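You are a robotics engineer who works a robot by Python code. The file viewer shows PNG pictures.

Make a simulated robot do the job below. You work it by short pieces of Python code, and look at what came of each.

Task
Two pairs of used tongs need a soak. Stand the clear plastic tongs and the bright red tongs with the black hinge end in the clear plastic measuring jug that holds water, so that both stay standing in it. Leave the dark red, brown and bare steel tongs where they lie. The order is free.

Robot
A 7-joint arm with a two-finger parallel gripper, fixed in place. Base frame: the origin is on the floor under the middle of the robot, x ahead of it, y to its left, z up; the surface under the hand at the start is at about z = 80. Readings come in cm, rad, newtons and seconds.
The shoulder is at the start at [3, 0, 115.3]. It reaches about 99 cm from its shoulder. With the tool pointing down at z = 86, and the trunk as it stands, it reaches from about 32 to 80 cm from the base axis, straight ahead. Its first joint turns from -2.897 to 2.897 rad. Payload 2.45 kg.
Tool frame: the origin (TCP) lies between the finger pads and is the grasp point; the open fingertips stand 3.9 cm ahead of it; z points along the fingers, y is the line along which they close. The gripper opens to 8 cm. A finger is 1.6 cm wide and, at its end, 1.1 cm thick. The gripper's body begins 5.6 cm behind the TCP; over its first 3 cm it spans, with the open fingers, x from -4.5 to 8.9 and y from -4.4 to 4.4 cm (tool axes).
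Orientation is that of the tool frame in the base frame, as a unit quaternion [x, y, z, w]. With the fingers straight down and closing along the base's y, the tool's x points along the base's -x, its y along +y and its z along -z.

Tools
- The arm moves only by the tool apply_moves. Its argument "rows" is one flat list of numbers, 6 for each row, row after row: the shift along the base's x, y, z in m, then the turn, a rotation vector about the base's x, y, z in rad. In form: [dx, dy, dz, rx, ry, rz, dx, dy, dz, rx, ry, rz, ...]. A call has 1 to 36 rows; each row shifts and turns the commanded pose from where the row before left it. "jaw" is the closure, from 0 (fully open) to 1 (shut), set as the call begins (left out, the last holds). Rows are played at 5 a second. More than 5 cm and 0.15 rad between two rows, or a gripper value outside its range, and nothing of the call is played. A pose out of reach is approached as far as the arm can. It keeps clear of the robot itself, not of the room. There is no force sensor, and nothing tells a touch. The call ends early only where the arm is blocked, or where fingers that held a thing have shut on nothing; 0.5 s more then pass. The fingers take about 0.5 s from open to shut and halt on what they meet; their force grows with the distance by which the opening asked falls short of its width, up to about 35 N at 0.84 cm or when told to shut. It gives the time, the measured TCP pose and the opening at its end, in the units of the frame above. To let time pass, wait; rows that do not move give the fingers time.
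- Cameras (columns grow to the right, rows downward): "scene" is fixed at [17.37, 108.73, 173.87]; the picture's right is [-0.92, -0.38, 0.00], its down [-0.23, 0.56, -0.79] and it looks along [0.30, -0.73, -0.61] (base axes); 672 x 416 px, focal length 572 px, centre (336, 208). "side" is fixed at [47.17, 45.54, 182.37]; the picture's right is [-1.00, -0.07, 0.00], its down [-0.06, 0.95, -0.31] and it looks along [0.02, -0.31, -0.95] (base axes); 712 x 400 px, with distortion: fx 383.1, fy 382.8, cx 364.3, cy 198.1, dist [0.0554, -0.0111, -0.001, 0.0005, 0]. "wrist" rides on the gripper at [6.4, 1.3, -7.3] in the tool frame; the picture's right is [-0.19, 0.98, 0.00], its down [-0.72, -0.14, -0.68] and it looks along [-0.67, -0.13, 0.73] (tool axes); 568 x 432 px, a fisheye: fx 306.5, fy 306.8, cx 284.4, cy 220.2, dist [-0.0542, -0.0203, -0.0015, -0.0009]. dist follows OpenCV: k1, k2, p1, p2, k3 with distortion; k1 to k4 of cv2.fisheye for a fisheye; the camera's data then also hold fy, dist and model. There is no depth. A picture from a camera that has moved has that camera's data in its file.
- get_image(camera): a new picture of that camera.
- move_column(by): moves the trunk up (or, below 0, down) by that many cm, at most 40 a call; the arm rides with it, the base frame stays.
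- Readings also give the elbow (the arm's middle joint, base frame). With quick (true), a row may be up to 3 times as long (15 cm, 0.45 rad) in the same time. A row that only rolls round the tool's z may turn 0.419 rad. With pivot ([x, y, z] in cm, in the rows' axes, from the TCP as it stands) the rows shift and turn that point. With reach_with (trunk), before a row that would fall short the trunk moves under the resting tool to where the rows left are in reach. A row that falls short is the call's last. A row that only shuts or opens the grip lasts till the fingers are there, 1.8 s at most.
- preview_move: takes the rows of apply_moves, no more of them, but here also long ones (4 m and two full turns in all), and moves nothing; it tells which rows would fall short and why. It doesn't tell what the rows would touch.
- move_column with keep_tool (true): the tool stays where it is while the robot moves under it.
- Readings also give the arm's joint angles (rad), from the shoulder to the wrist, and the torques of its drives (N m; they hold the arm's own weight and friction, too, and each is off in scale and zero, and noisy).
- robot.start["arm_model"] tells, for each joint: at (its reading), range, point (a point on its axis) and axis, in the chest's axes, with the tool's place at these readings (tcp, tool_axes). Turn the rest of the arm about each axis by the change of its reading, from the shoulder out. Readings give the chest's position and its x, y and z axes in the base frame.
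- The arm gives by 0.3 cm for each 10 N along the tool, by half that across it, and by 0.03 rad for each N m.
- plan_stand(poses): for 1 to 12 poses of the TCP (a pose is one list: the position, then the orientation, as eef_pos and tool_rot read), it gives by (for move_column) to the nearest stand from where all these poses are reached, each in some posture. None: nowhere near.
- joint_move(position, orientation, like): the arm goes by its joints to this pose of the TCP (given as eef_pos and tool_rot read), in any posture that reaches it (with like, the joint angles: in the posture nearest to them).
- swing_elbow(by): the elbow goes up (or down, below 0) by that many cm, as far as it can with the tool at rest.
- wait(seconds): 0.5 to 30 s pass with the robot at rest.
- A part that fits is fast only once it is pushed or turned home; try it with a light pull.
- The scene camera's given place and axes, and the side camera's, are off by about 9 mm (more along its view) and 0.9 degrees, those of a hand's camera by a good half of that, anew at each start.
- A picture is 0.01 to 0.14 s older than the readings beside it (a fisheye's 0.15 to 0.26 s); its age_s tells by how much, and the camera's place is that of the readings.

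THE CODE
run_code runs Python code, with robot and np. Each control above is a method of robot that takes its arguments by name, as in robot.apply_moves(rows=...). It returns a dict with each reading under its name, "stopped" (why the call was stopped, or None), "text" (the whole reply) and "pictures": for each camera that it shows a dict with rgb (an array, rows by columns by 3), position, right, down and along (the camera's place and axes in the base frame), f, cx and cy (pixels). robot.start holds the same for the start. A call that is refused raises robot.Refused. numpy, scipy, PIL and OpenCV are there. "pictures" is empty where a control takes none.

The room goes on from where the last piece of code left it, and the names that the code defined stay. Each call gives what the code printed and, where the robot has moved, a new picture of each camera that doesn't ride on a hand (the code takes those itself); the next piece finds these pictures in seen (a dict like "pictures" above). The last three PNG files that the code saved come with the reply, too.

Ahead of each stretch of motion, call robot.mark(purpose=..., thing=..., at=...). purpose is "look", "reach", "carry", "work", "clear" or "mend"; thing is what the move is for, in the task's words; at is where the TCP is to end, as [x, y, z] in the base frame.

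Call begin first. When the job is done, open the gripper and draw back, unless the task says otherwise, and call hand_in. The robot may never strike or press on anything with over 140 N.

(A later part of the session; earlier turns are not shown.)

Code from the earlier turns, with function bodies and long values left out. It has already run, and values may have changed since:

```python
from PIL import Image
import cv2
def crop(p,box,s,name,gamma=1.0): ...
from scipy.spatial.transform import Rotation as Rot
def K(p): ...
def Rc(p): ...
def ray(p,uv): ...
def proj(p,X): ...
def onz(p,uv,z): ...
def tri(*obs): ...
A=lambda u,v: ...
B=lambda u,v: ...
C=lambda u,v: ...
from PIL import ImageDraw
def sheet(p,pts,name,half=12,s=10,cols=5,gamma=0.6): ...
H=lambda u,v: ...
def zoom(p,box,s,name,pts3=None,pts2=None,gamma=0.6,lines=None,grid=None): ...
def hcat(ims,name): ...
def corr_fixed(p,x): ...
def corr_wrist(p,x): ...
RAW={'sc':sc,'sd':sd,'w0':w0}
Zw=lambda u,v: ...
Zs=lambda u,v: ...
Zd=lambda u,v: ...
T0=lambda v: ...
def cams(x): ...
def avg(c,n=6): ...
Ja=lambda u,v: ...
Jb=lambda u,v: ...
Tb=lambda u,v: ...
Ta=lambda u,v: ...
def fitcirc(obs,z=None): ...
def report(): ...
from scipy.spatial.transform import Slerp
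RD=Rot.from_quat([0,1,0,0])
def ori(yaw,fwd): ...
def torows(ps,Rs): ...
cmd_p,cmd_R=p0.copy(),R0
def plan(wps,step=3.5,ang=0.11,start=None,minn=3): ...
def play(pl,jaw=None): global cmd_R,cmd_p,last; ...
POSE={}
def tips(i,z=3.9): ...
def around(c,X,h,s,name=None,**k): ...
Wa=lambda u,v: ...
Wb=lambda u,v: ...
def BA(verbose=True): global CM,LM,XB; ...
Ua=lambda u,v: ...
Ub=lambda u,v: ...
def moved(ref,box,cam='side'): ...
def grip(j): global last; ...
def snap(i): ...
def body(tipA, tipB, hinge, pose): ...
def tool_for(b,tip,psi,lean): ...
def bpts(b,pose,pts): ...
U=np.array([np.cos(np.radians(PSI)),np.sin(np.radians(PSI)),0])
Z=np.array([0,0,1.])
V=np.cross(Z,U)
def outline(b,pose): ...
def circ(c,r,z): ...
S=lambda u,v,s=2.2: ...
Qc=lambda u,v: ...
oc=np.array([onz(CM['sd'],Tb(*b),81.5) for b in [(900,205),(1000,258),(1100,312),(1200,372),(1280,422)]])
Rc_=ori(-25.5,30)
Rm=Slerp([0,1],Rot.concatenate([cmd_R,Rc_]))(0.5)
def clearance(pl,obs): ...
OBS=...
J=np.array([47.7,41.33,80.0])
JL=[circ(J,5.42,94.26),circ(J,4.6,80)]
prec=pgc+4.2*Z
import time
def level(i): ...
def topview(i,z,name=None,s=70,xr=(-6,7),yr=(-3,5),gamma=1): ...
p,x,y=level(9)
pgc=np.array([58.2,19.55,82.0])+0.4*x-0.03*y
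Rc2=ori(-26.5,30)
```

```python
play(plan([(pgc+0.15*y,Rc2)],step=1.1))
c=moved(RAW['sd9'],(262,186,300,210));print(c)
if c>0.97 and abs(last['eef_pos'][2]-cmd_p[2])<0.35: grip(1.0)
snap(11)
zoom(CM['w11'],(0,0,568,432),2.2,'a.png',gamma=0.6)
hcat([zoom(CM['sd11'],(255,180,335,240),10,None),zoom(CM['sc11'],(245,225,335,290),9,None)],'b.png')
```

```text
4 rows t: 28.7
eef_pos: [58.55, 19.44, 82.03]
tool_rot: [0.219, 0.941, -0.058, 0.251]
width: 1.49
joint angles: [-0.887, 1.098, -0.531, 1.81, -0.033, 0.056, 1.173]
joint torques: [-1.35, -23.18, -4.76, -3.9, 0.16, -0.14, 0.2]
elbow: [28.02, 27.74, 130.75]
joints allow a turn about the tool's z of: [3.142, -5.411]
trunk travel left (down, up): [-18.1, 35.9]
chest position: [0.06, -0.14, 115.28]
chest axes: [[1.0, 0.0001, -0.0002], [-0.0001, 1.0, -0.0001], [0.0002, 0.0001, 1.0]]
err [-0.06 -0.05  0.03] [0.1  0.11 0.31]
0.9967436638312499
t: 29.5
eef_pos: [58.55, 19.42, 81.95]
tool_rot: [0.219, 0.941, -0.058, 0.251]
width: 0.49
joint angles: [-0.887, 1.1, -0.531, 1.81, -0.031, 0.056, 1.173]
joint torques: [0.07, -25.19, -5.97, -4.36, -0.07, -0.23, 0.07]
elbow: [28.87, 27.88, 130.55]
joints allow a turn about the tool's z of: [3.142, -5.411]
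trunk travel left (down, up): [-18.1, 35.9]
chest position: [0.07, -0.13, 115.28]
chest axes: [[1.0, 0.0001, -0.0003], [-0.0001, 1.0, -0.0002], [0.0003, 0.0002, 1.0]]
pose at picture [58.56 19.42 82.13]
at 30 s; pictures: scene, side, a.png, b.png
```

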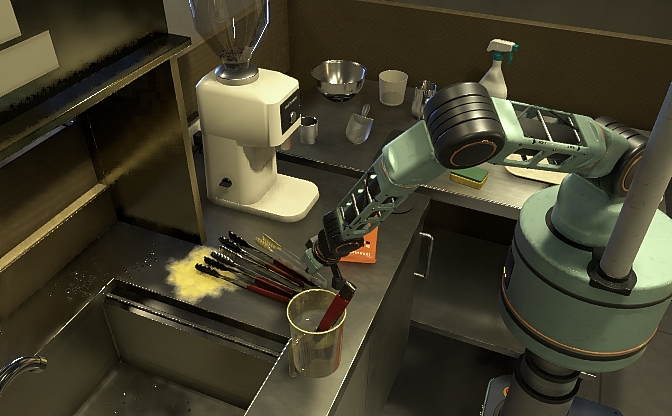

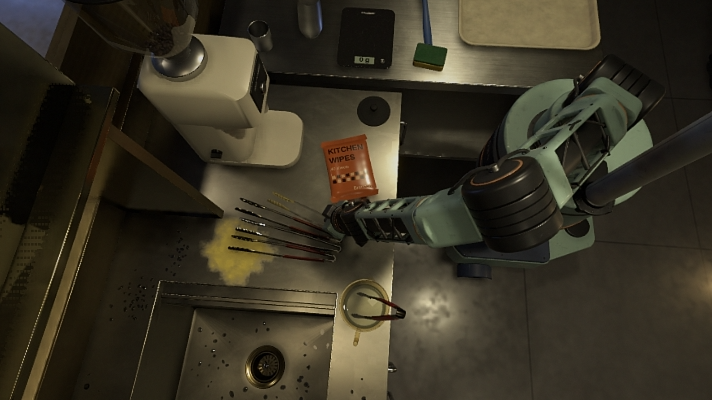

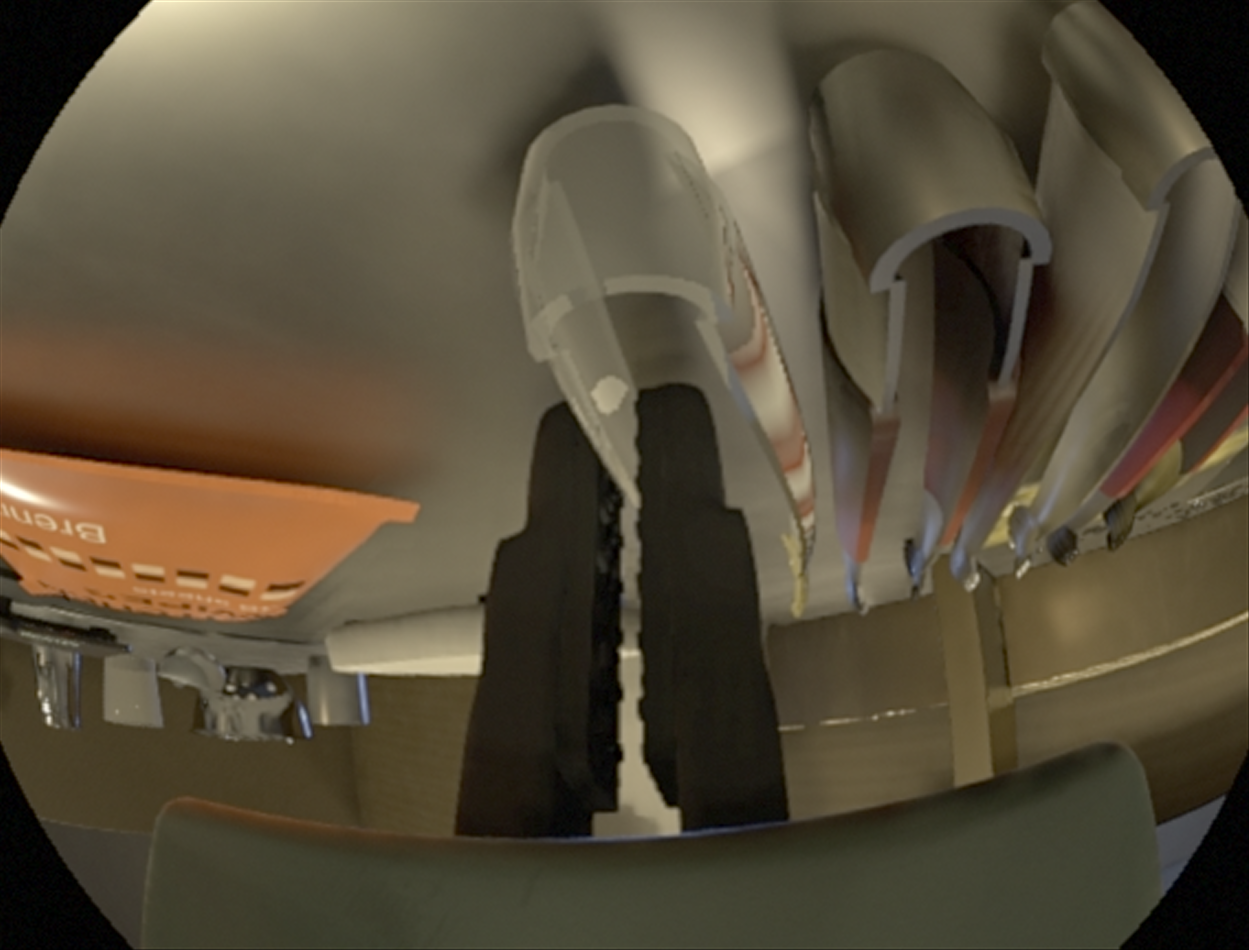

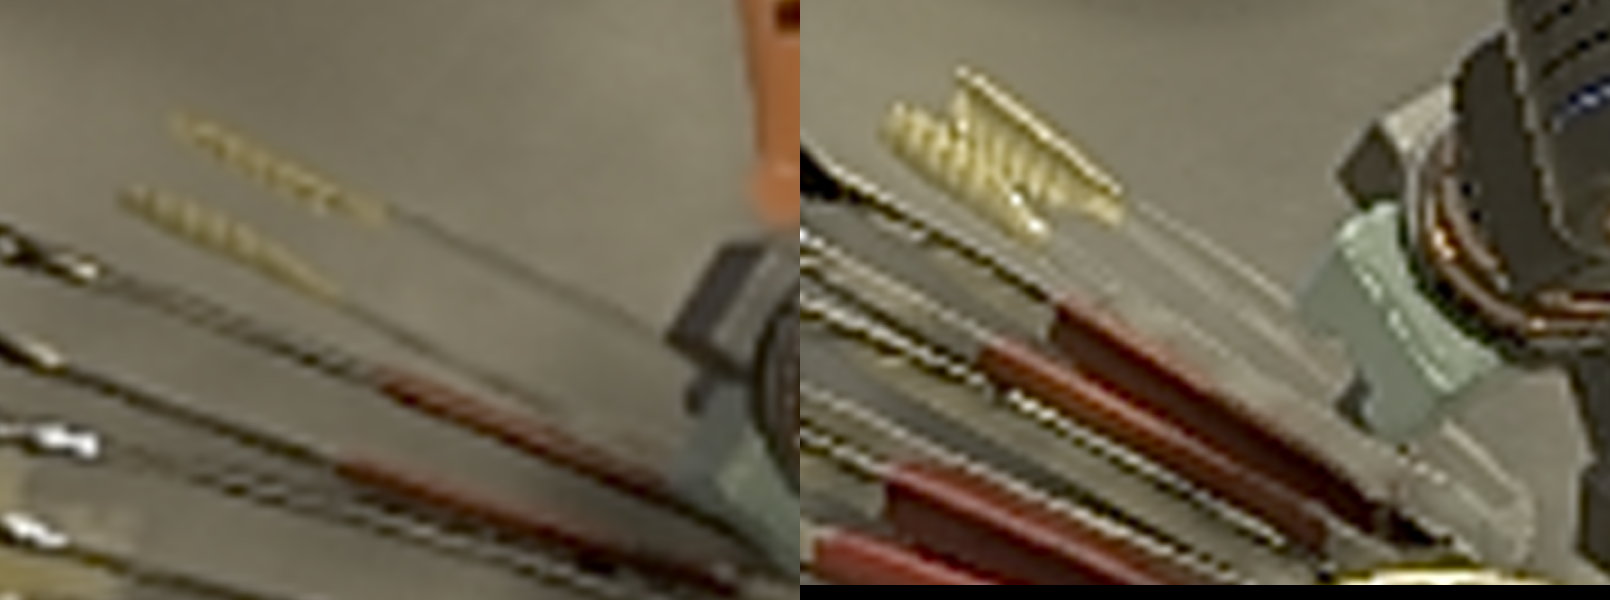

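```python
Ea=lambda u,v:(245+(u-800)/9,225+v/9);Eb=lambda u,v:(255+u/10,180+v/10)
for n,a,b in [('out top',(961,70),(167,120)),('in top',(893,105),(120,197)),('out bot',(953,108),(167,122)),('in bot',(884,138),(120,199))]:
    print(n,*tri((CM['sc11'],Ea(*a)),(CM['sd11'],Eb(*b))))
print('in top w',*tri((CM['sc11'],Ea(893,105)),(CM['sd11'],Eb(120,197)),(CM['w11'],S(798,616))))
print('hinge top',*tri((CM['sc11'],Ea(1533,512)),(CM['w11'],S(635,277))),onz(CM['w11'],S(620,106),79.9),onz(CM['w11'],S(635,277),81.7))
Q9=lambda u,v:(319+(u-840)/9,260+v/9);P9=lambda u,v:(231+u/6,195+v/6)
uv=lambda X:np.array([(X-J)@U,(X-J)@V,X[2]])
for n,b,z in [('tip1',(1178,297),80.4),('tip2',(1130,490),80.4),('head1',(1240,308),84),('head2',(1200,502),84),('arm1',(1380,352),93),('arm2',(1340,518),93)]: print(n,uv(onz(CM['sd9'],Q9(*b),z)))
X,e=tri((CM['sc9'],P9(725,540)),(CM['sd9'],Q9(1578,475)));print('hinge',uv(X),e)
print(fitcirc([('sd9',Q9(*a)) for a in [(1082,423),(1407,423),(1243,250),(1243,592)]],80)[0],fitcirc([('sd9',Q9(*a)) for a in [(1022,407),(1464,407),(1243,176),(1243,635)]],94.2)[0])
```

```text
out top [74.95 13.12 82.59] [0.1 0.1]
in top [75.79 15.47 82.88] [0.12 0.12]
out bot [75.58 12.56 80.59] [0.03 0.03]
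in bot [76.35 15.05 81.18] [0.04 0.04]
in top w [75.86 15.24 82.65] [0.05 0.24 0.19]
hinge top [53.5  23.03 82.76] [0.01 0.01] [54.58 22.45 79.9 ] [54.79 22.25 81.7 ]
tip1 [-3.04  2.63 80.4 ]
tip2 [-2.56 -2.73 80.4 ]
head1 [-1.17  2.7  84.  ]
head2 [-0.52 -2.42 84.  ]
arm1 [ 2.7   2.28 93.  ]
arm2 [ 3.02 -1.73 93.  ]
hinge [  7.31   0.53 104.73] [0.01 0.01]
[47.83 41.14  4.6  93.  ] [47.79 41.27  5.36 93.  ]
at 30 s; pictures: none, as the robot has not moved
```

```python
BC=body([76.05,15.2,81.5],np.array([75.2,12.95,81.45]),np.array([54.4,22.4,80.8]),(np.array([58.56,19.43,82.03]),POSE[11][1]));print(BC['L'],BC['w'],BC['p'])
PSC=168.5
above=tool_for(BC,J-1.9*U+.05*V+17*Z,PSC,9)
endC=tool_for(BC,J-2.5*U+.05*V+.45*Z,PSC,11)
mid=tool_for(BC,[61,30,99.5],164,42)
pl=plan([(cmd_p+4.5*Z-0.2*y,cmd_R),mid,above],step=3.6,ang=.10)
for p,R in zip(*pl): print(p,bpts(BC,(p,R),[0,0,0]))
cl=clearance(pl,OBS);print(cl)
pv=robot.preview_move(rows=torows(*pl))['text'];print(pv)
if cl.min()>3 and 'every row' in pv:
    robot.mark(purpose='carry',thing='clear plastic tongs',at=endC[0].tolist())
    play(pl);time.sleep(.3)
    snap(12)
    zoom(CM['w12'],(0,0,568,432),2.2,'a.png',outline(BC,POSE[12]),gamma=0.7,lines=JL)
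    hcat([around('sc12',J+22*Z,80,5,pts3=outline(BC,POSE[12])),around('sd12',J+20*Z,50,8,pts3=outline(BC,POSE[12]))],'b.png')
```

```text
22.809249768460162 2.4055502939569178 [-15.06   2.76   9.26]
[58.61 19.49 82.  ] [75.66 14.07 81.51]
[58.61 19.4  83.14] [75.65 13.98 82.65]
[58.56 19.31 85.41] [75.61 13.9  84.92]
[58.36 19.44 88.82] [75.4  14.05 88.16]
[57.85 20.02 92.14] [74.88 14.71 90.78]
[57.14 20.89 95.37] [74.1  15.74 92.94]
[56.3  21.97 98.5 ] [73.09 17.05 94.75]
[ 55.35  23.23 101.53] [71.82 18.6  96.28]
[ 54.37  24.6  104.35] [70.35 20.32 97.52]
[ 53.43  25.96 106.82] [68.76 22.07 98.46]
[ 52.52  27.32 108.97] [67.08 23.86 99.17]
[ 51.67  28.68 110.81] [65.32 25.67 99.64]
[ 50.89  30.03 112.28] [63.51 27.49 99.85]
[ 50.21  31.38 113.28] [61.68 29.32 99.7 ]
[ 49.67  32.72 113.71] [59.88 31.13 99.1 ]
[ 49.17  34.04 114.03] [58.02 32.93 98.52]
[ 48.72  35.36 114.31] [56.13 34.72 98.03]
[ 48.32  36.68 114.53] [54.22 36.49 97.63]
[ 47.98  37.98 114.68] [52.31 38.23 97.32]
[ 47.78  38.96 114.75] [50.9  39.52 97.14]
[ 47.67  39.61 114.77] [49.98 40.37 97.04]
[ 47.62  39.93 114.77] [49.52 40.79 97.  ]
[ 7.13  7.71  8.71  8.37  7.75  8.32 10.05 12.57 13.04 13.51 14.17 14.97 14.79 13.85 12.87 11.97 11.19 10.53 10.01  9.71  9.55  9.48]
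every row is in reach
21 rows t: 34.1
eef_pos: [47.51, 40.03, 114.94]
tool_rot: [0.106, 0.889, 0.005, -0.445]
width: 0.49
joint angles: [-0.517, 0.934, 0.089, 0.984, 0.525, 1.937, 0.84]
joint torques: [0.09, -28.5, 1.49, -8.86, 0.78, 0.92, 0.08]
elbow: [33.24, 17.72, 136.2]
joints allow a turn about the tool's z of: [2.269, -4.538]
trunk travel left (down, up): [-18.1, 35.9]
chest position: [0.08, -0.13, 115.28]
chest axes: [[1.0, 0.0001, -0.0003], [-0.0001, 1.0, -0.0002], [0.0003, 0.0002, 1.0]]
err [-0.11  0.1   0.17] [ 0.08 -0.21 -0.21]
pose at picture [ 47.69  39.77 115.01]
sc12 box 236 199 scale 5
sd12 box 314 253 scale 8
at 34 s; pictures: scene, side, a.png, b.png
```

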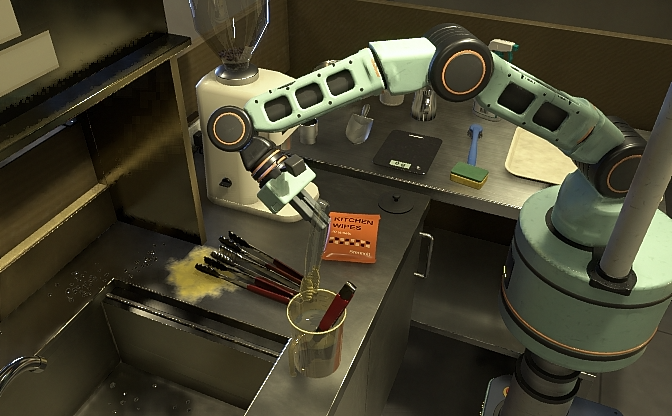

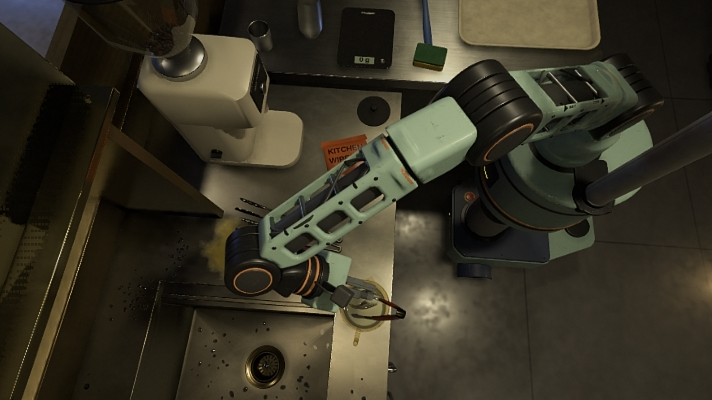

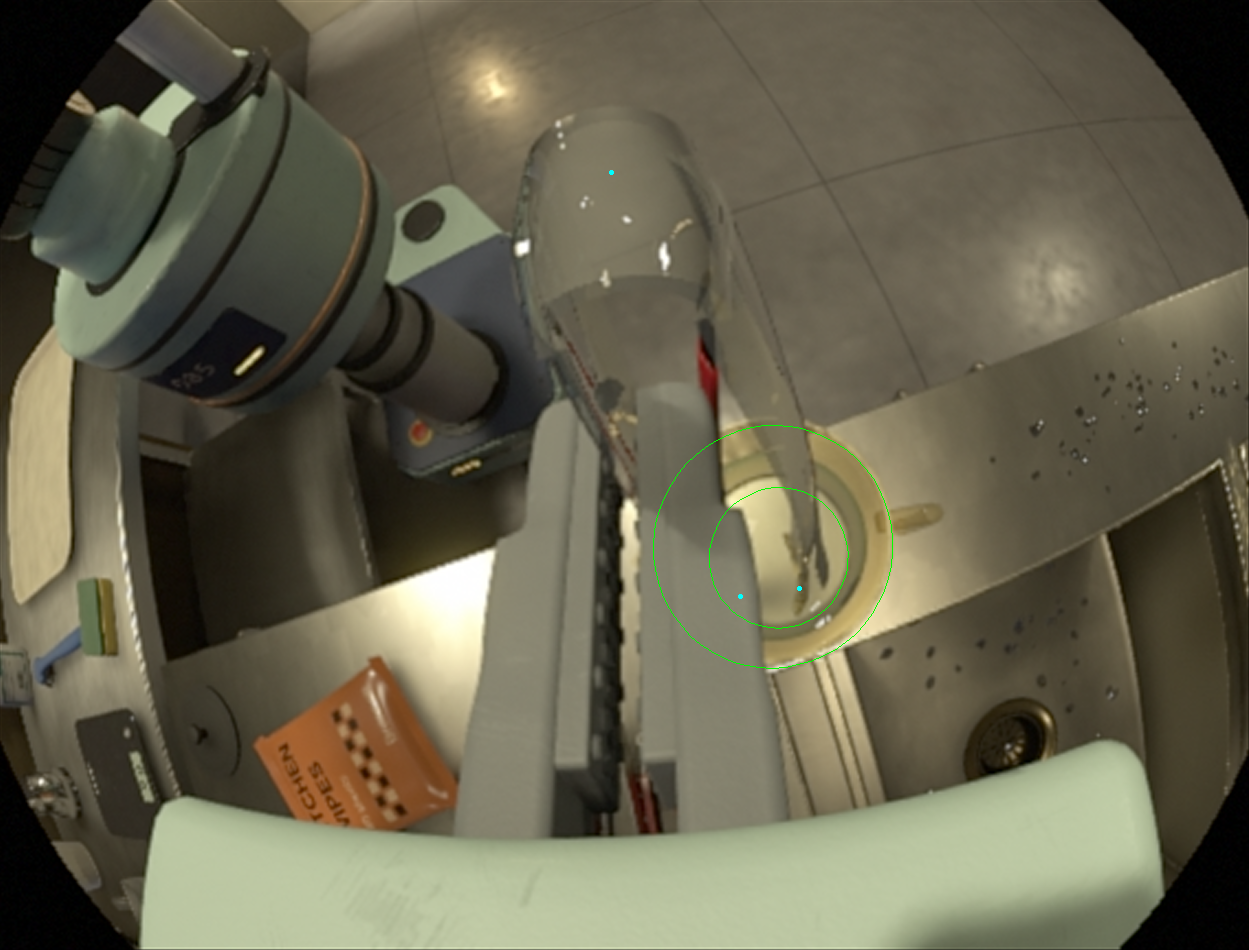

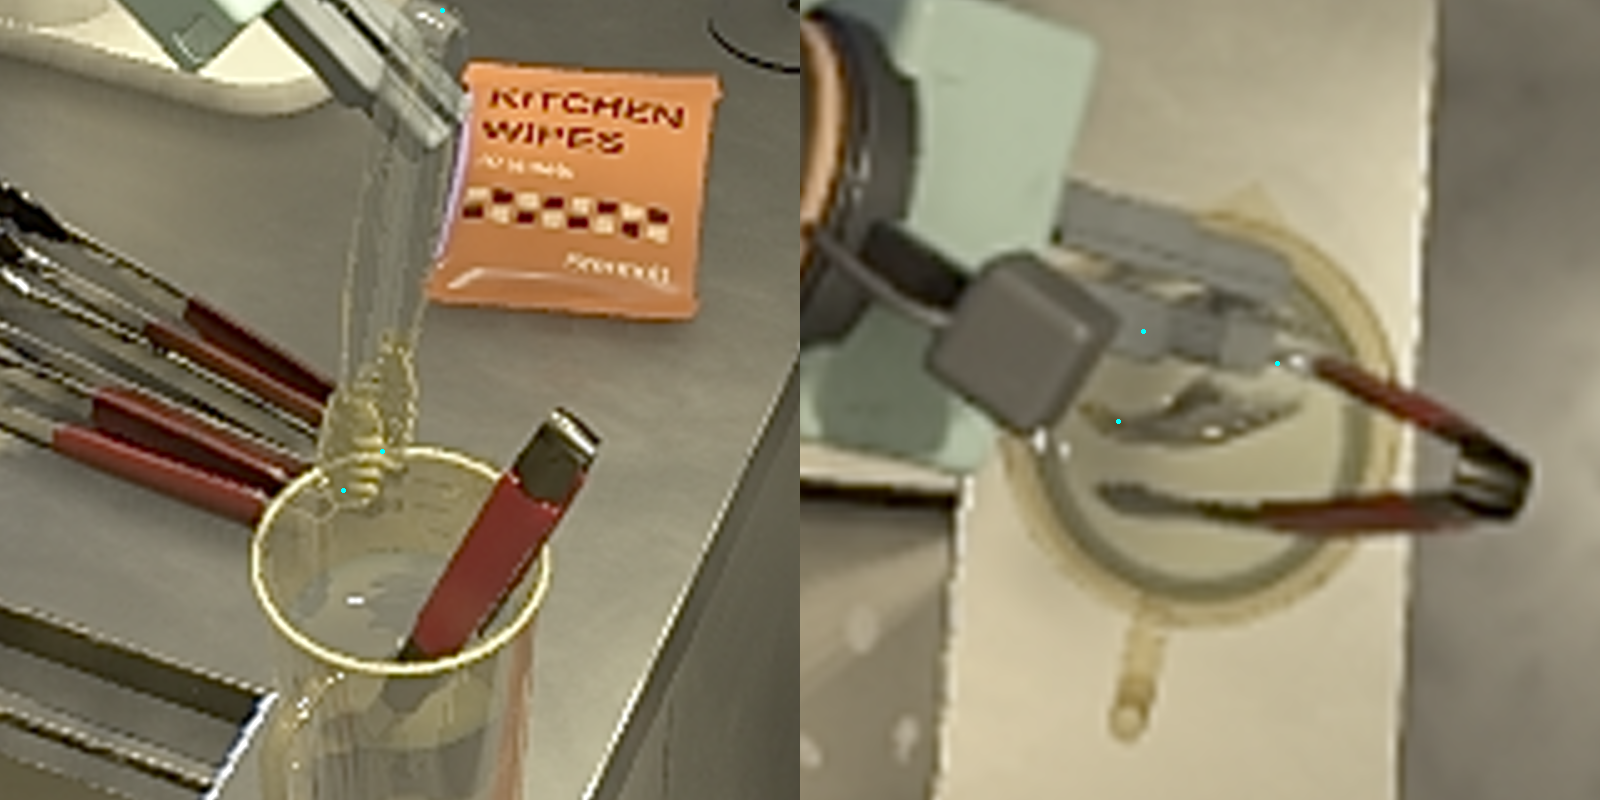

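```python
endC=tool_for(BC,J-2.5*U+.1*V+.55*Z,PSC,11)
pl=plan([tool_for(BC,J-2.4*U+.1*V+7*Z,PSC,9),endC],step=2.0)
print(clearance(pl,OBS))
play(pl);time.sleep(.2)
snap(13)
zoom(CM['w13'],(0,0,568,432),2.2,'a.png',outline(BC,POSE[13]),gamma=0.7,lines=JL)
hcat([around('sc13',J+12*Z,80,5,pts3=outline(BC,POSE[13])),around('sd13',J+20*Z,50,8,pts3=outline(BC,POSE[13]),lines=JL)],'b.png')
```

```text
[9.48 9.03 8.15 6.98 6.04 5.32 4.55 3.72 2.83 2.11 1.61 1.38]
11 rows t: 36.7
eef_pos: [47.58, 39.77, 98.3]
tool_rot: [0.107, 0.896, 0.003, -0.432]
width: 0.49
joint angles: [-0.524, 1.121, 0.077, 1.063, 0.469, 1.686, 0.695]
joint torques: [0.22, -29.91, 1.27, -7.31, 0.51, 0.79, 0.06]
elbow: [35.9, 19.54, 129.23]
joints allow a turn about the tool's z of: [2.618, -4.538]
trunk travel left (down, up): [-18.1, 35.9]
chest position: [0.08, -0.13, 115.28]
chest axes: [[1.0, 0.0001, -0.0003], [-0.0001, 1.0, -0.0002], [0.0003, 0.0002, 1.0]]
err [-0.   -0.08  0.05] [ 0.07  0.1  -0.13]
pose at picture [47.55 39.74 98.38]
sc13 box 236 238 scale 5
sd13 box 314 253 scale 8
at 37 s; pictures: scene, side, a.png, b.png
```

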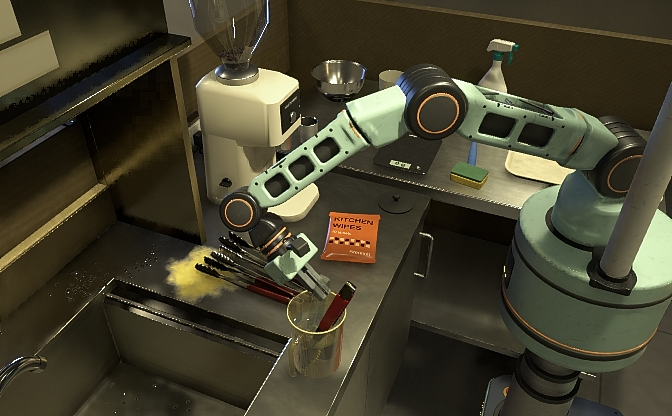

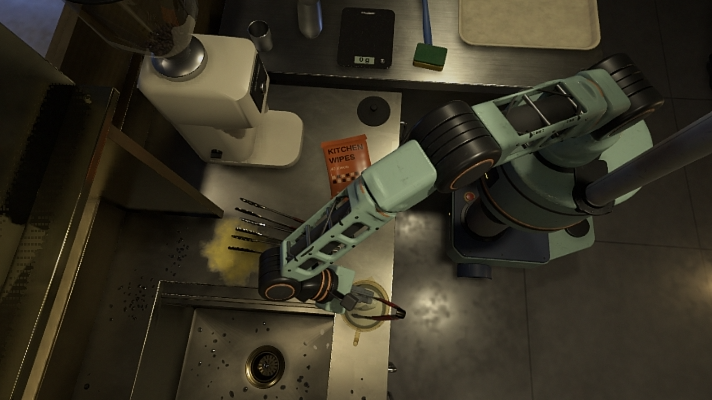

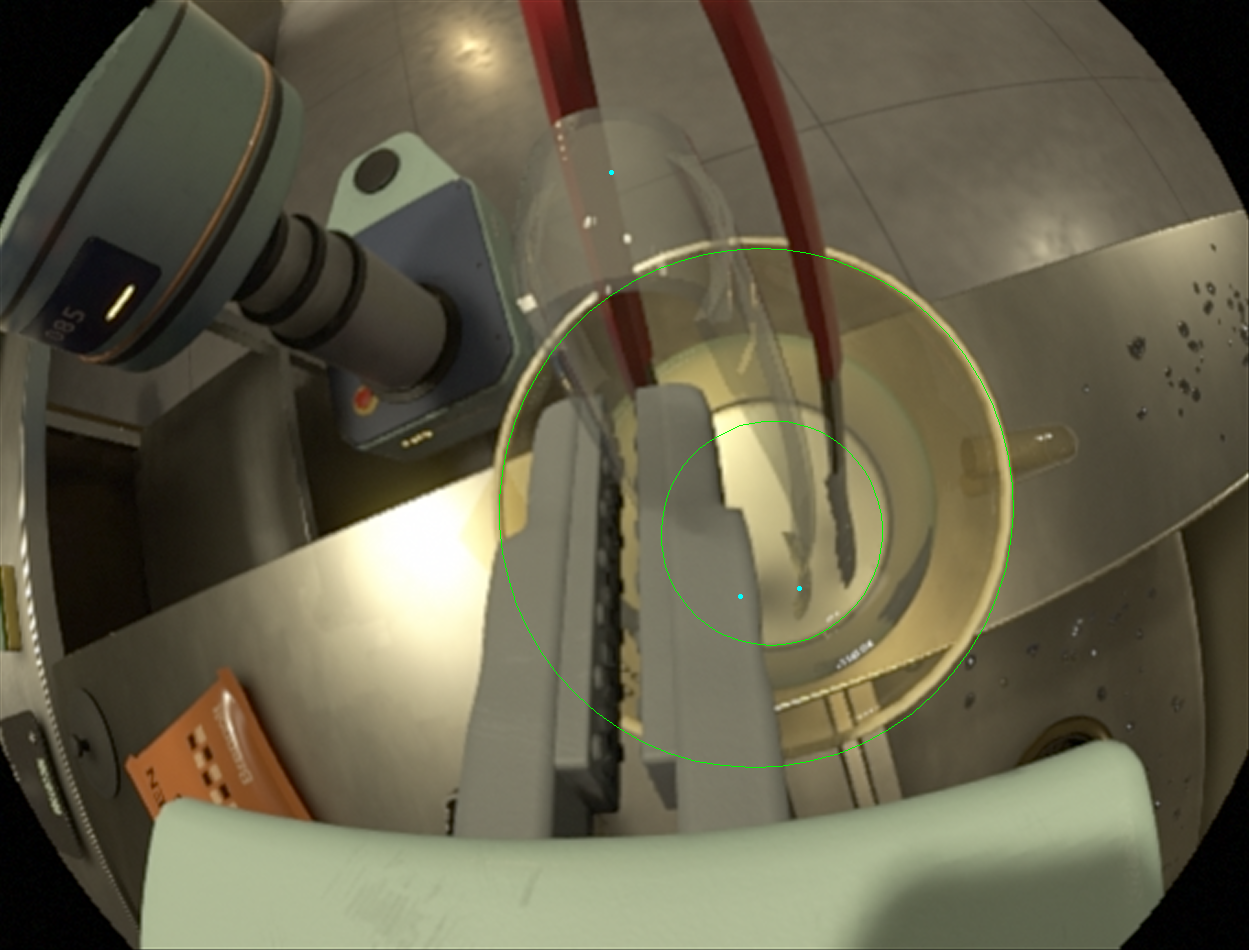

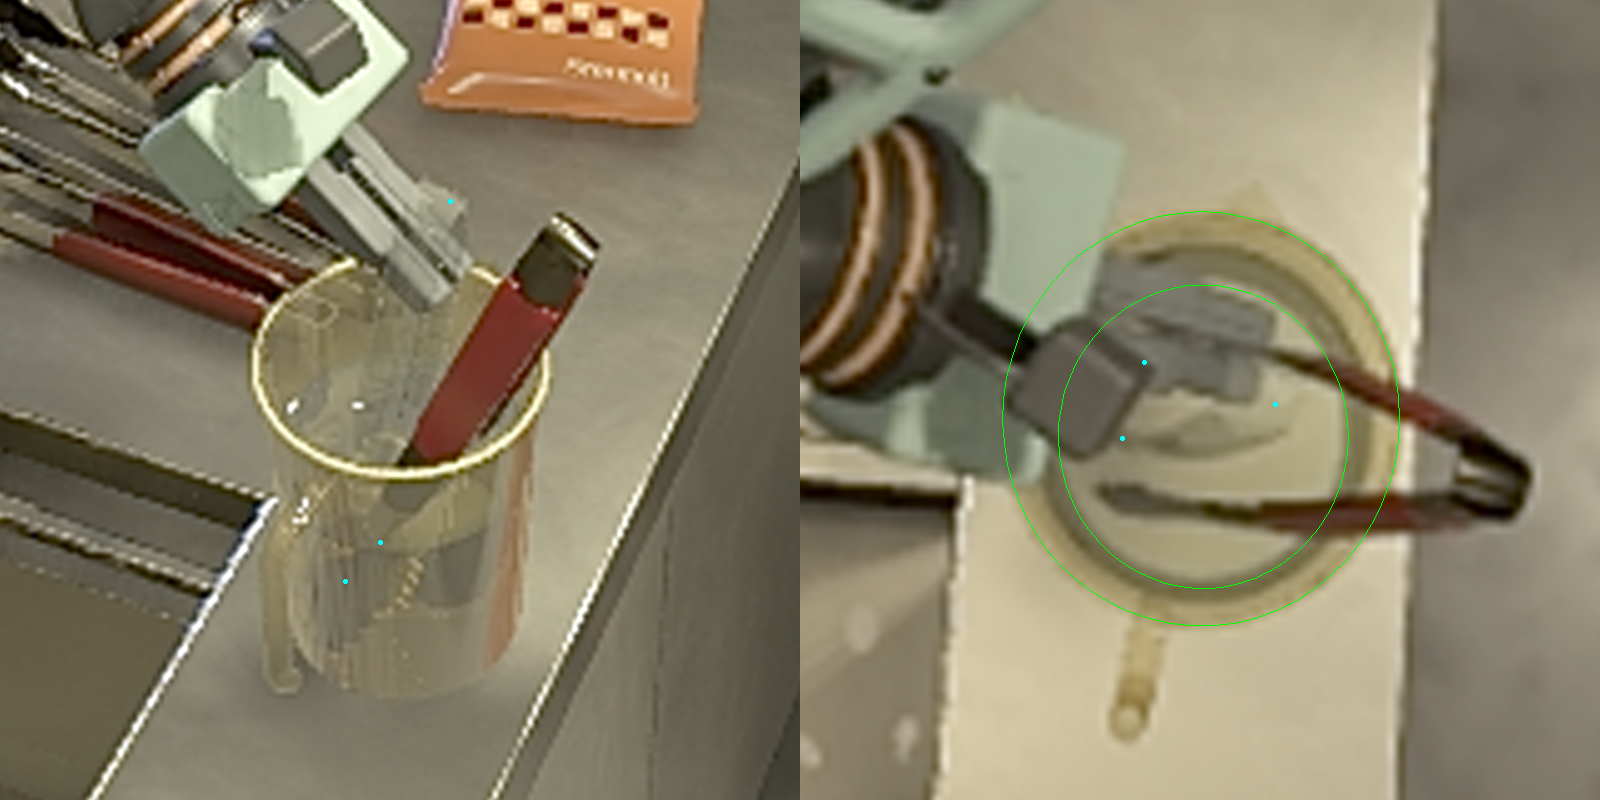

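```python
fin=np.array([58,30,112.])
robot.mark(purpose='clear',thing='clear plastic tongs',at=fin.tolist())
grip(1-1.5/8)
play(plan([(cmd_p+cmd_R.apply([0,0,-6]),cmd_R)],step=2.2))
snap(14)
zoom(CM['w14'],(0,0,568,432),2.2,'a.png',gamma=0.7)
hcat([around('sc14',J+12*Z,80,5),around('sd14',J+20*Z,50,8)],'b.png')
```

```text
t: 37.5
eef_pos: [47.46, 39.92, 98.28]
tool_rot: [0.107, 0.896, 0.003, -0.432]
width: 1.48
joint angles: [-0.524, 1.122, 0.077, 1.063, 0.469, 1.686, 0.695]
joint torques: [-0.19, -28.9, 1.36, -7.82, 0.51, 0.88, 0.09]
elbow: [35.9, 19.54, 129.23]
joints allow a turn about the tool's z of: [2.618, -4.538]
trunk travel left (down, up): [-18.1, 35.9]
chest position: [0.08, -0.13, 115.28]
chest axes: [[1.0, 0.0001, -0.0004], [-0.0001, 1.0, -0.0002], [0.0004, 0.0002, 1.0]]
6 rows t: 39.2
eef_pos: [51.96, 39.25, 102.09]
tool_rot: [0.108, 0.895, 0.003, -0.432]
width: 1.48
joint angles: [-0.494, 1.183, 0.075, 0.82, 0.463, 1.862, 0.75]
joint torques: [-0.16, -30.64, 1.2, -8.57, 0.62, 0.96, 0.17]
elbow: [37.05, 18.85, 126.99]
joints allow a turn about the tool's z of: [2.443, -4.189]
trunk travel left (down, up): [-18.1, 35.9]
chest position: [0.07, -0.14, 115.28]
chest axes: [[1.0, 0.0001, -0.0003], [-0.0001, 1.0, -0.0001], [0.0003, 0.0001, 1.0]]
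err [-0.25 -0.03  0.07] [ 0.02  0.15 -0.25]
pose at picture [ 52.07  39.11 102.01]
sc14 box 236 238 scale 5
sd14 box 314 253 scale 8
at 39 s; pictures: scene, side, a.png, b.png
```

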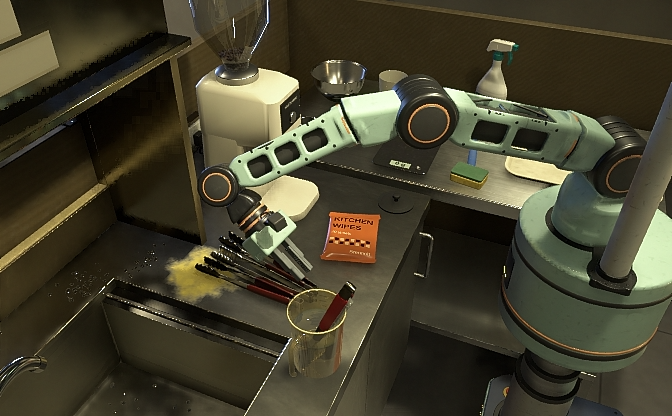

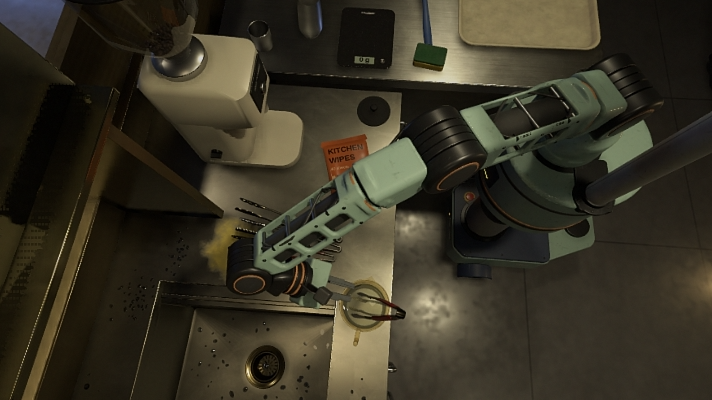

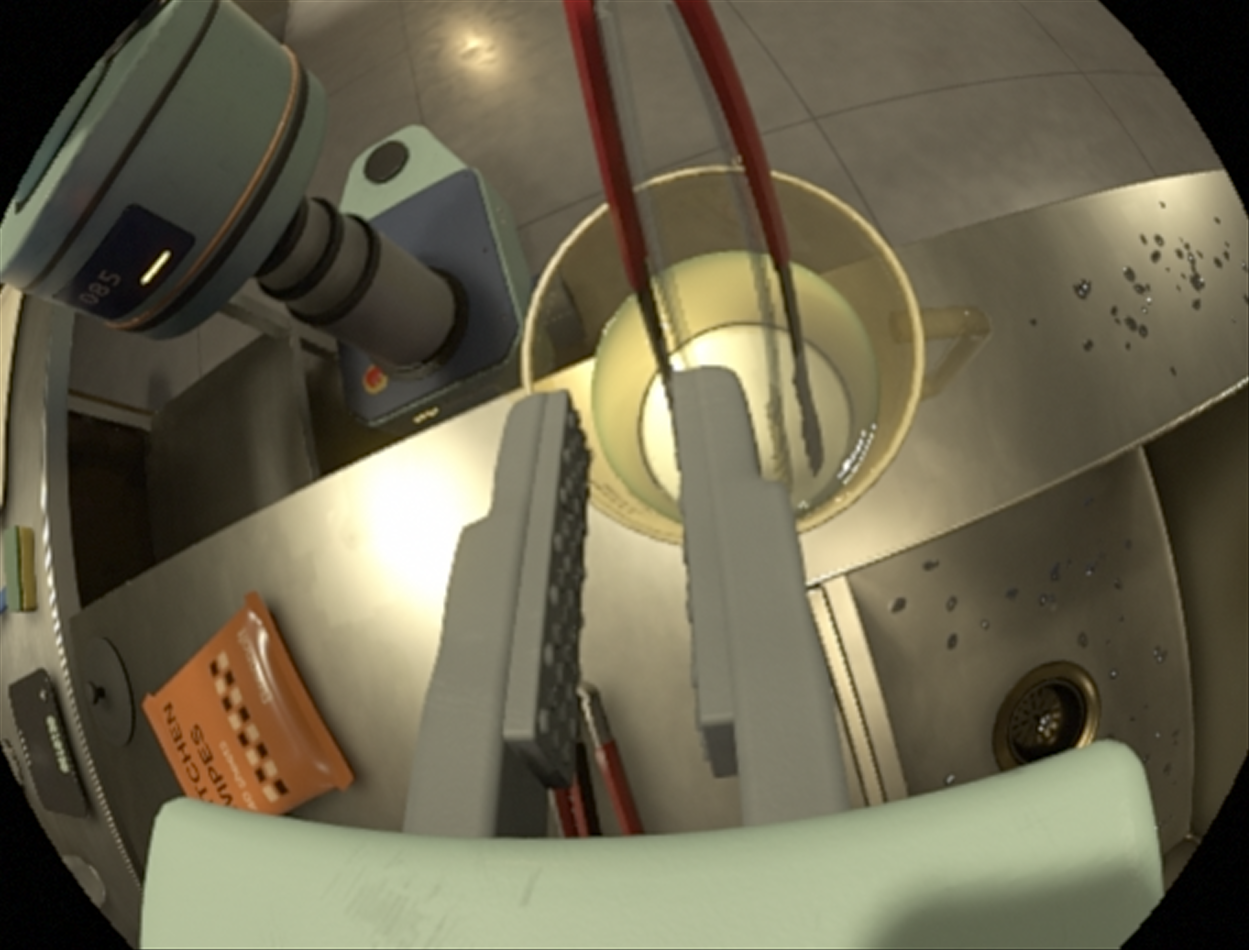

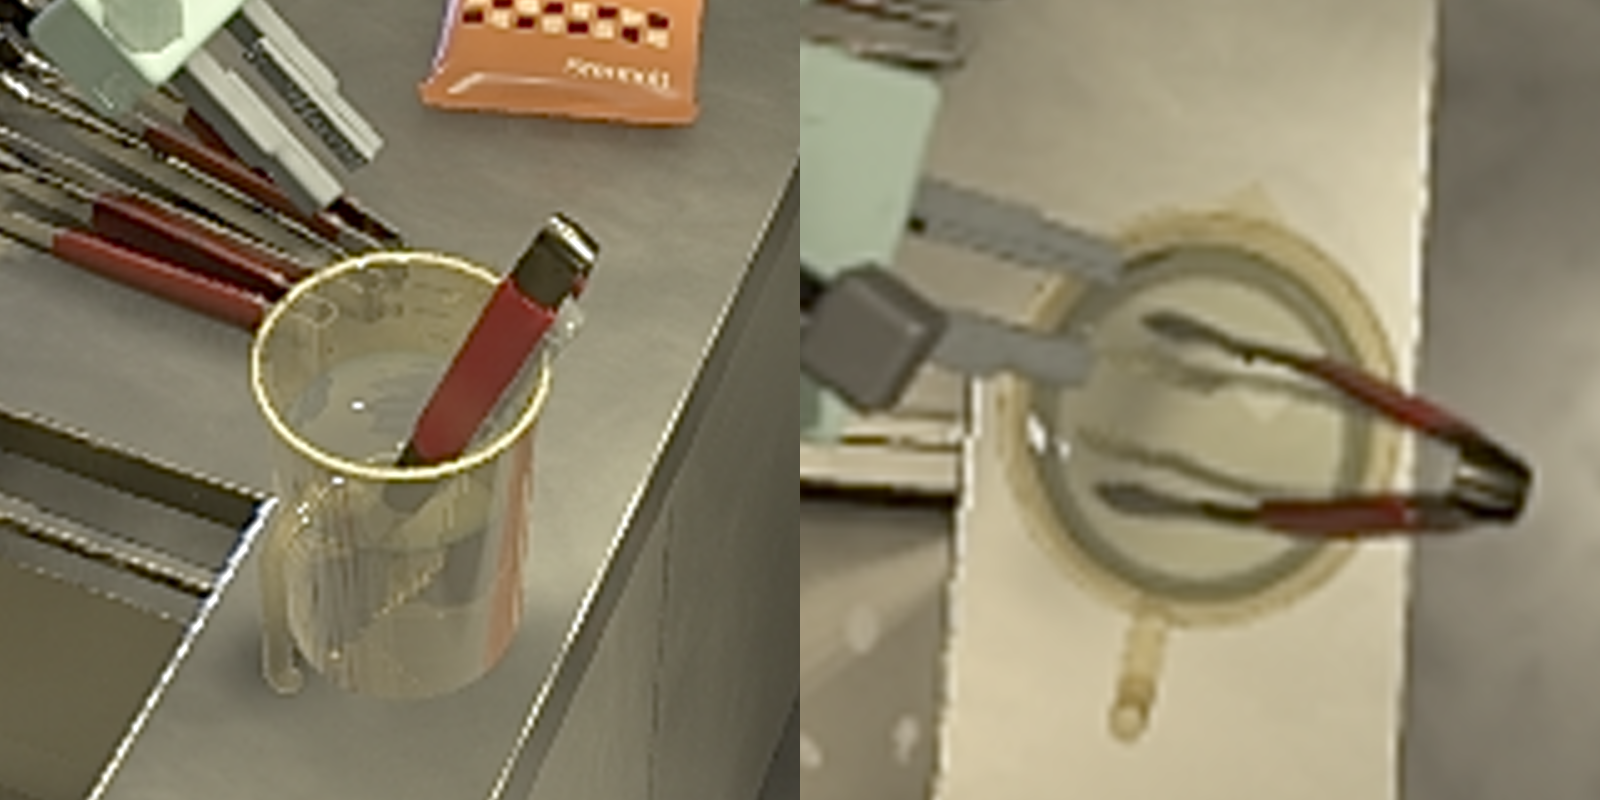

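```python
pl=plan([(fin,Slerp([0,1],Rot.concatenate([cmd_R,RD]))(0.5))],step=3.6)
print(clearance(pl,OBS))
play(pl,jaw=0.0);time.sleep(1.0)
snap(15)
hcat([zoom(CM['sc'],(160,200,390,390),3.5,None),zoom(CM['sc15'],(160,200,390,390),3.5,None)],'a.png')
hcat([zoom(CM['sd'],(200,170,420,360),3.6,None),zoom(CM['sd15'],(200,170,420,360),3.6,None)],'b.png')
zoom(CM['w15'],(0,0,568,432),2.2,'c.png',gamma=0.7)
```

```text
[ 4.96  5.55  6.97  9.52 12.36 14.6  16.12 16.89]
7 rows t: 41.0
eef_pos: [57.91, 29.94, 112.17]
tool_rot: [0.056, 0.973, 0.003, -0.224]
width: 7.99
joint angles: [-0.447, 0.864, -0.03, 1.033, 0.232, 1.646, 0.51]
joint torques: [-0.34, -28.35, 0.11, -9.29, 0.18, 0.66, 0.13]
elbow: [33.47, 14.28, 138.74]
joints allow a turn about the tool's z of: [2.793, -4.014]
trunk travel left (down, up): [-18.1, 35.9]
chest position: [0.09, -0.13, 115.28]
chest axes: [[1.0, 0.0001, -0.0005], [-0.0001, 1.0, -0.0002], [0.0005, 0.0002, 1.0]]
err [-0.09 -0.06  0.17] [ 0.2   0.3  -0.22]
pose at picture [ 57.89  29.95 112.02]
at 41 s; pictures: scene, side, a.png, b.png, c.png
```

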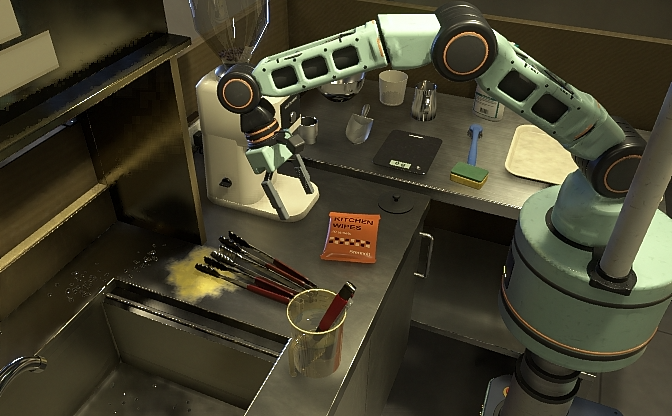

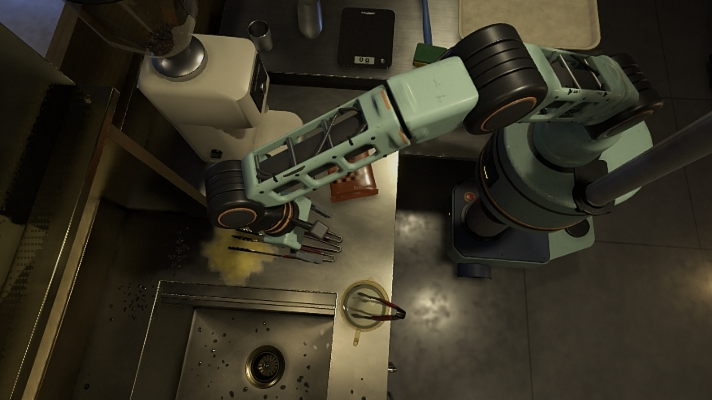

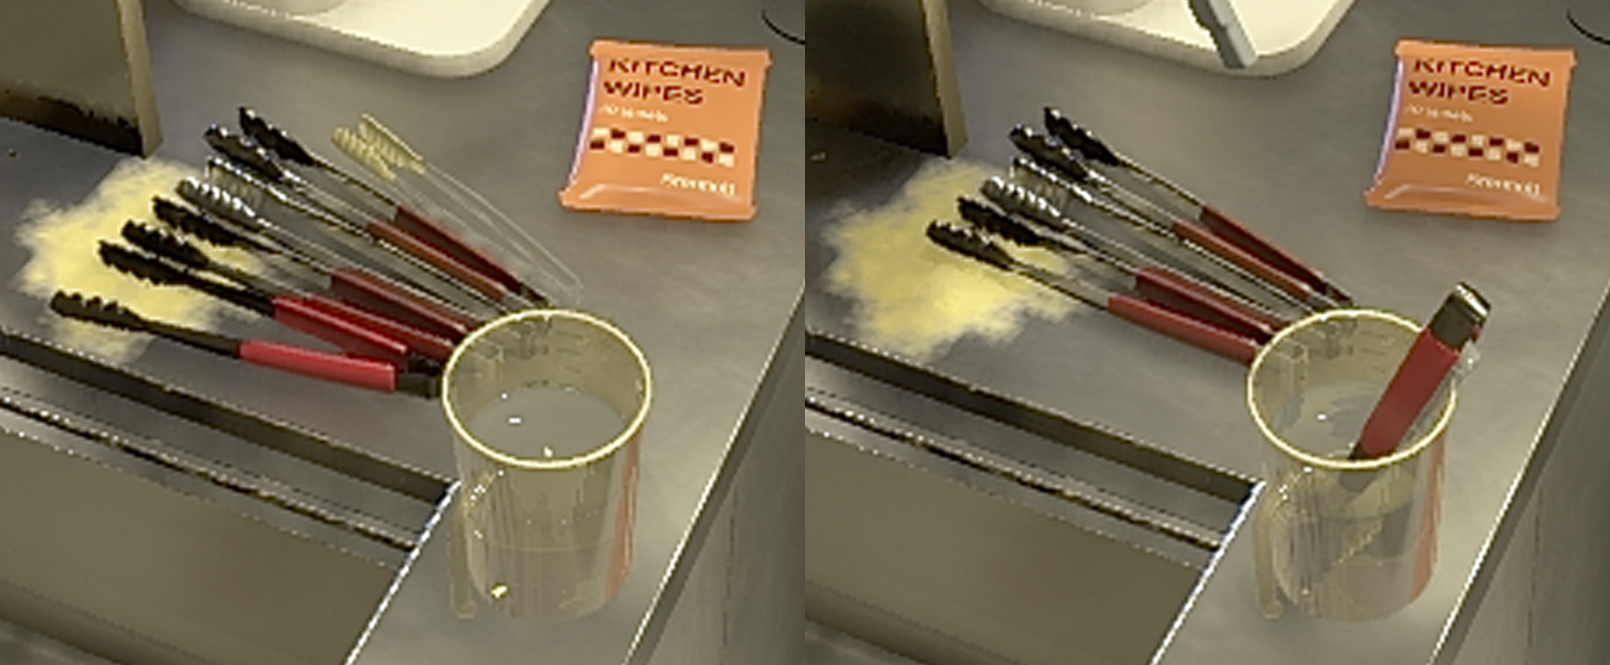

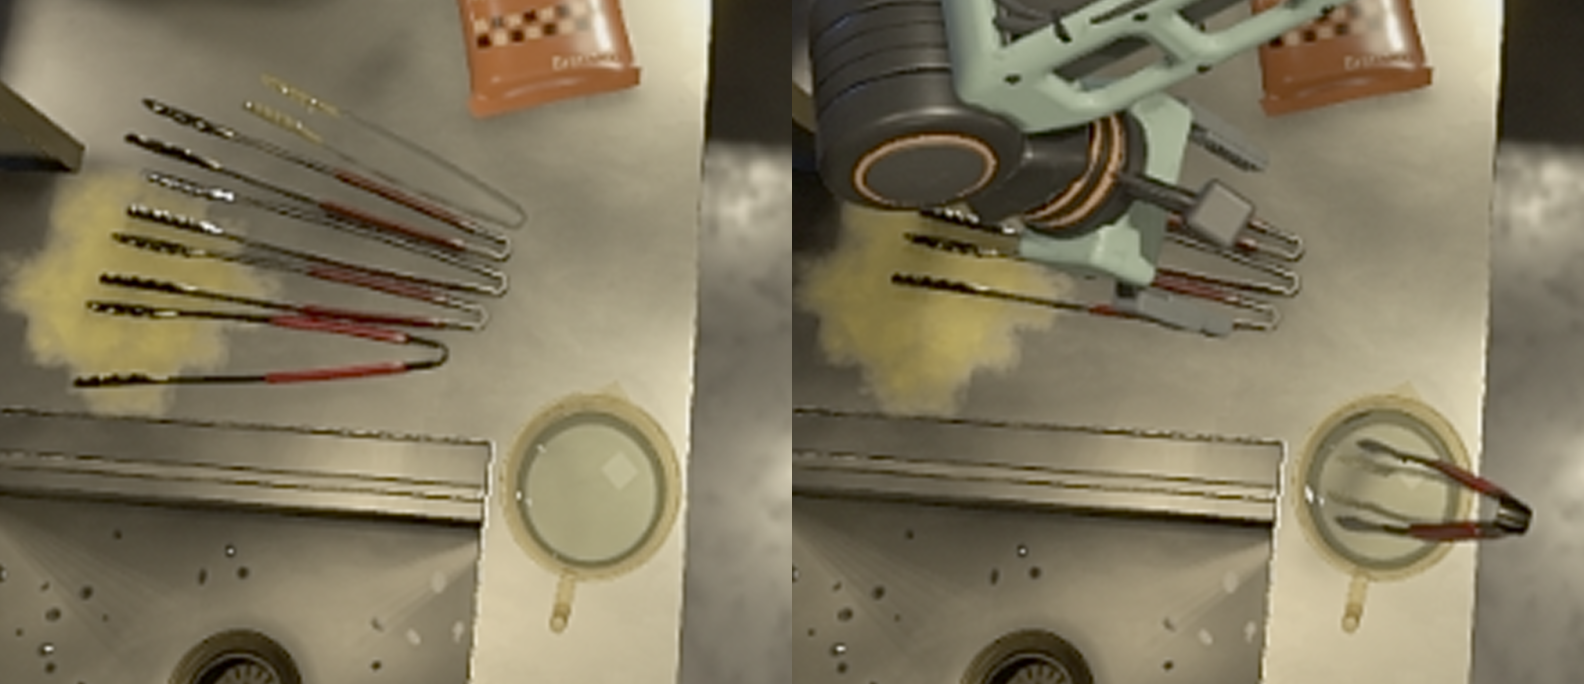

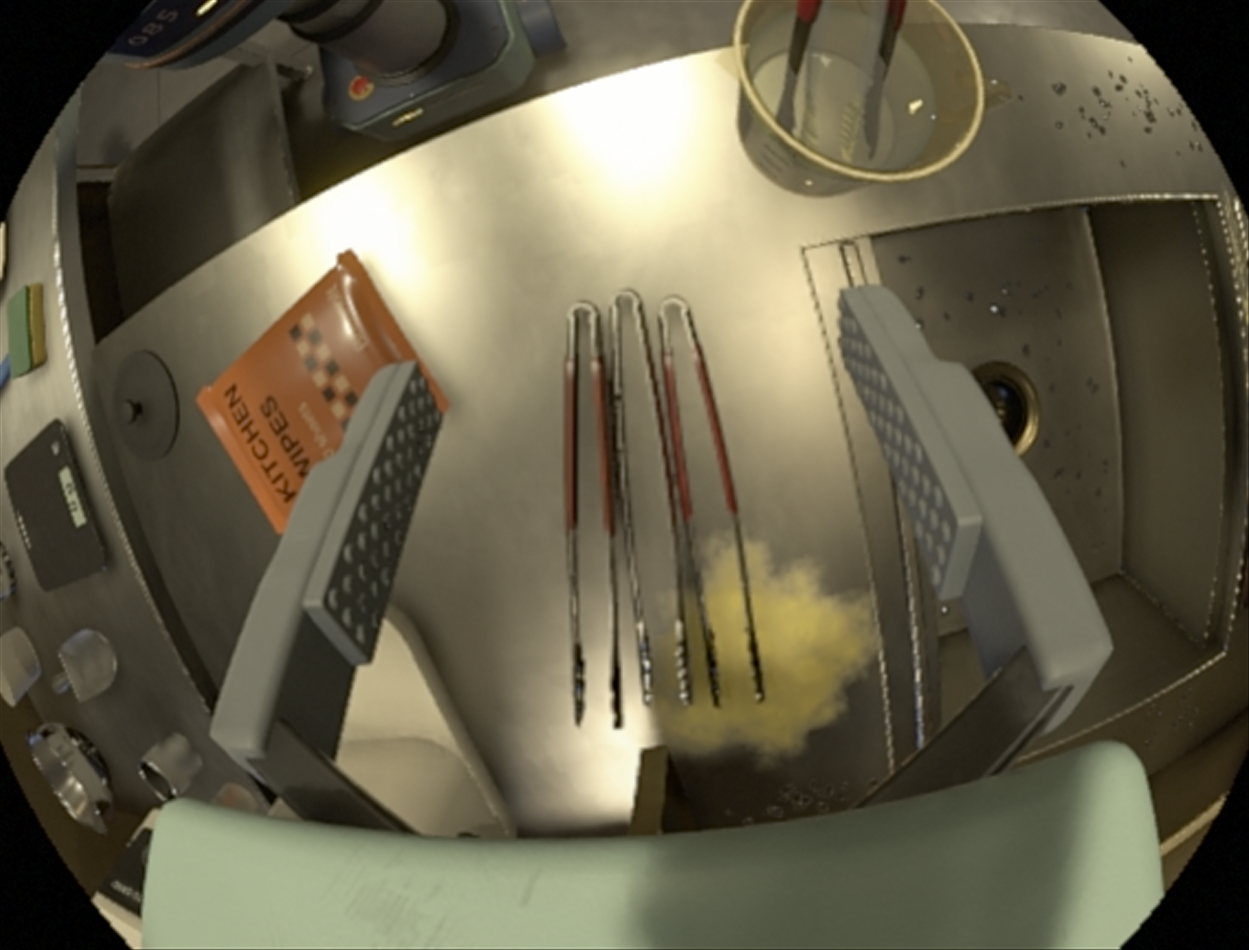

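Request:
hand_in()

```text
Handed in.
```

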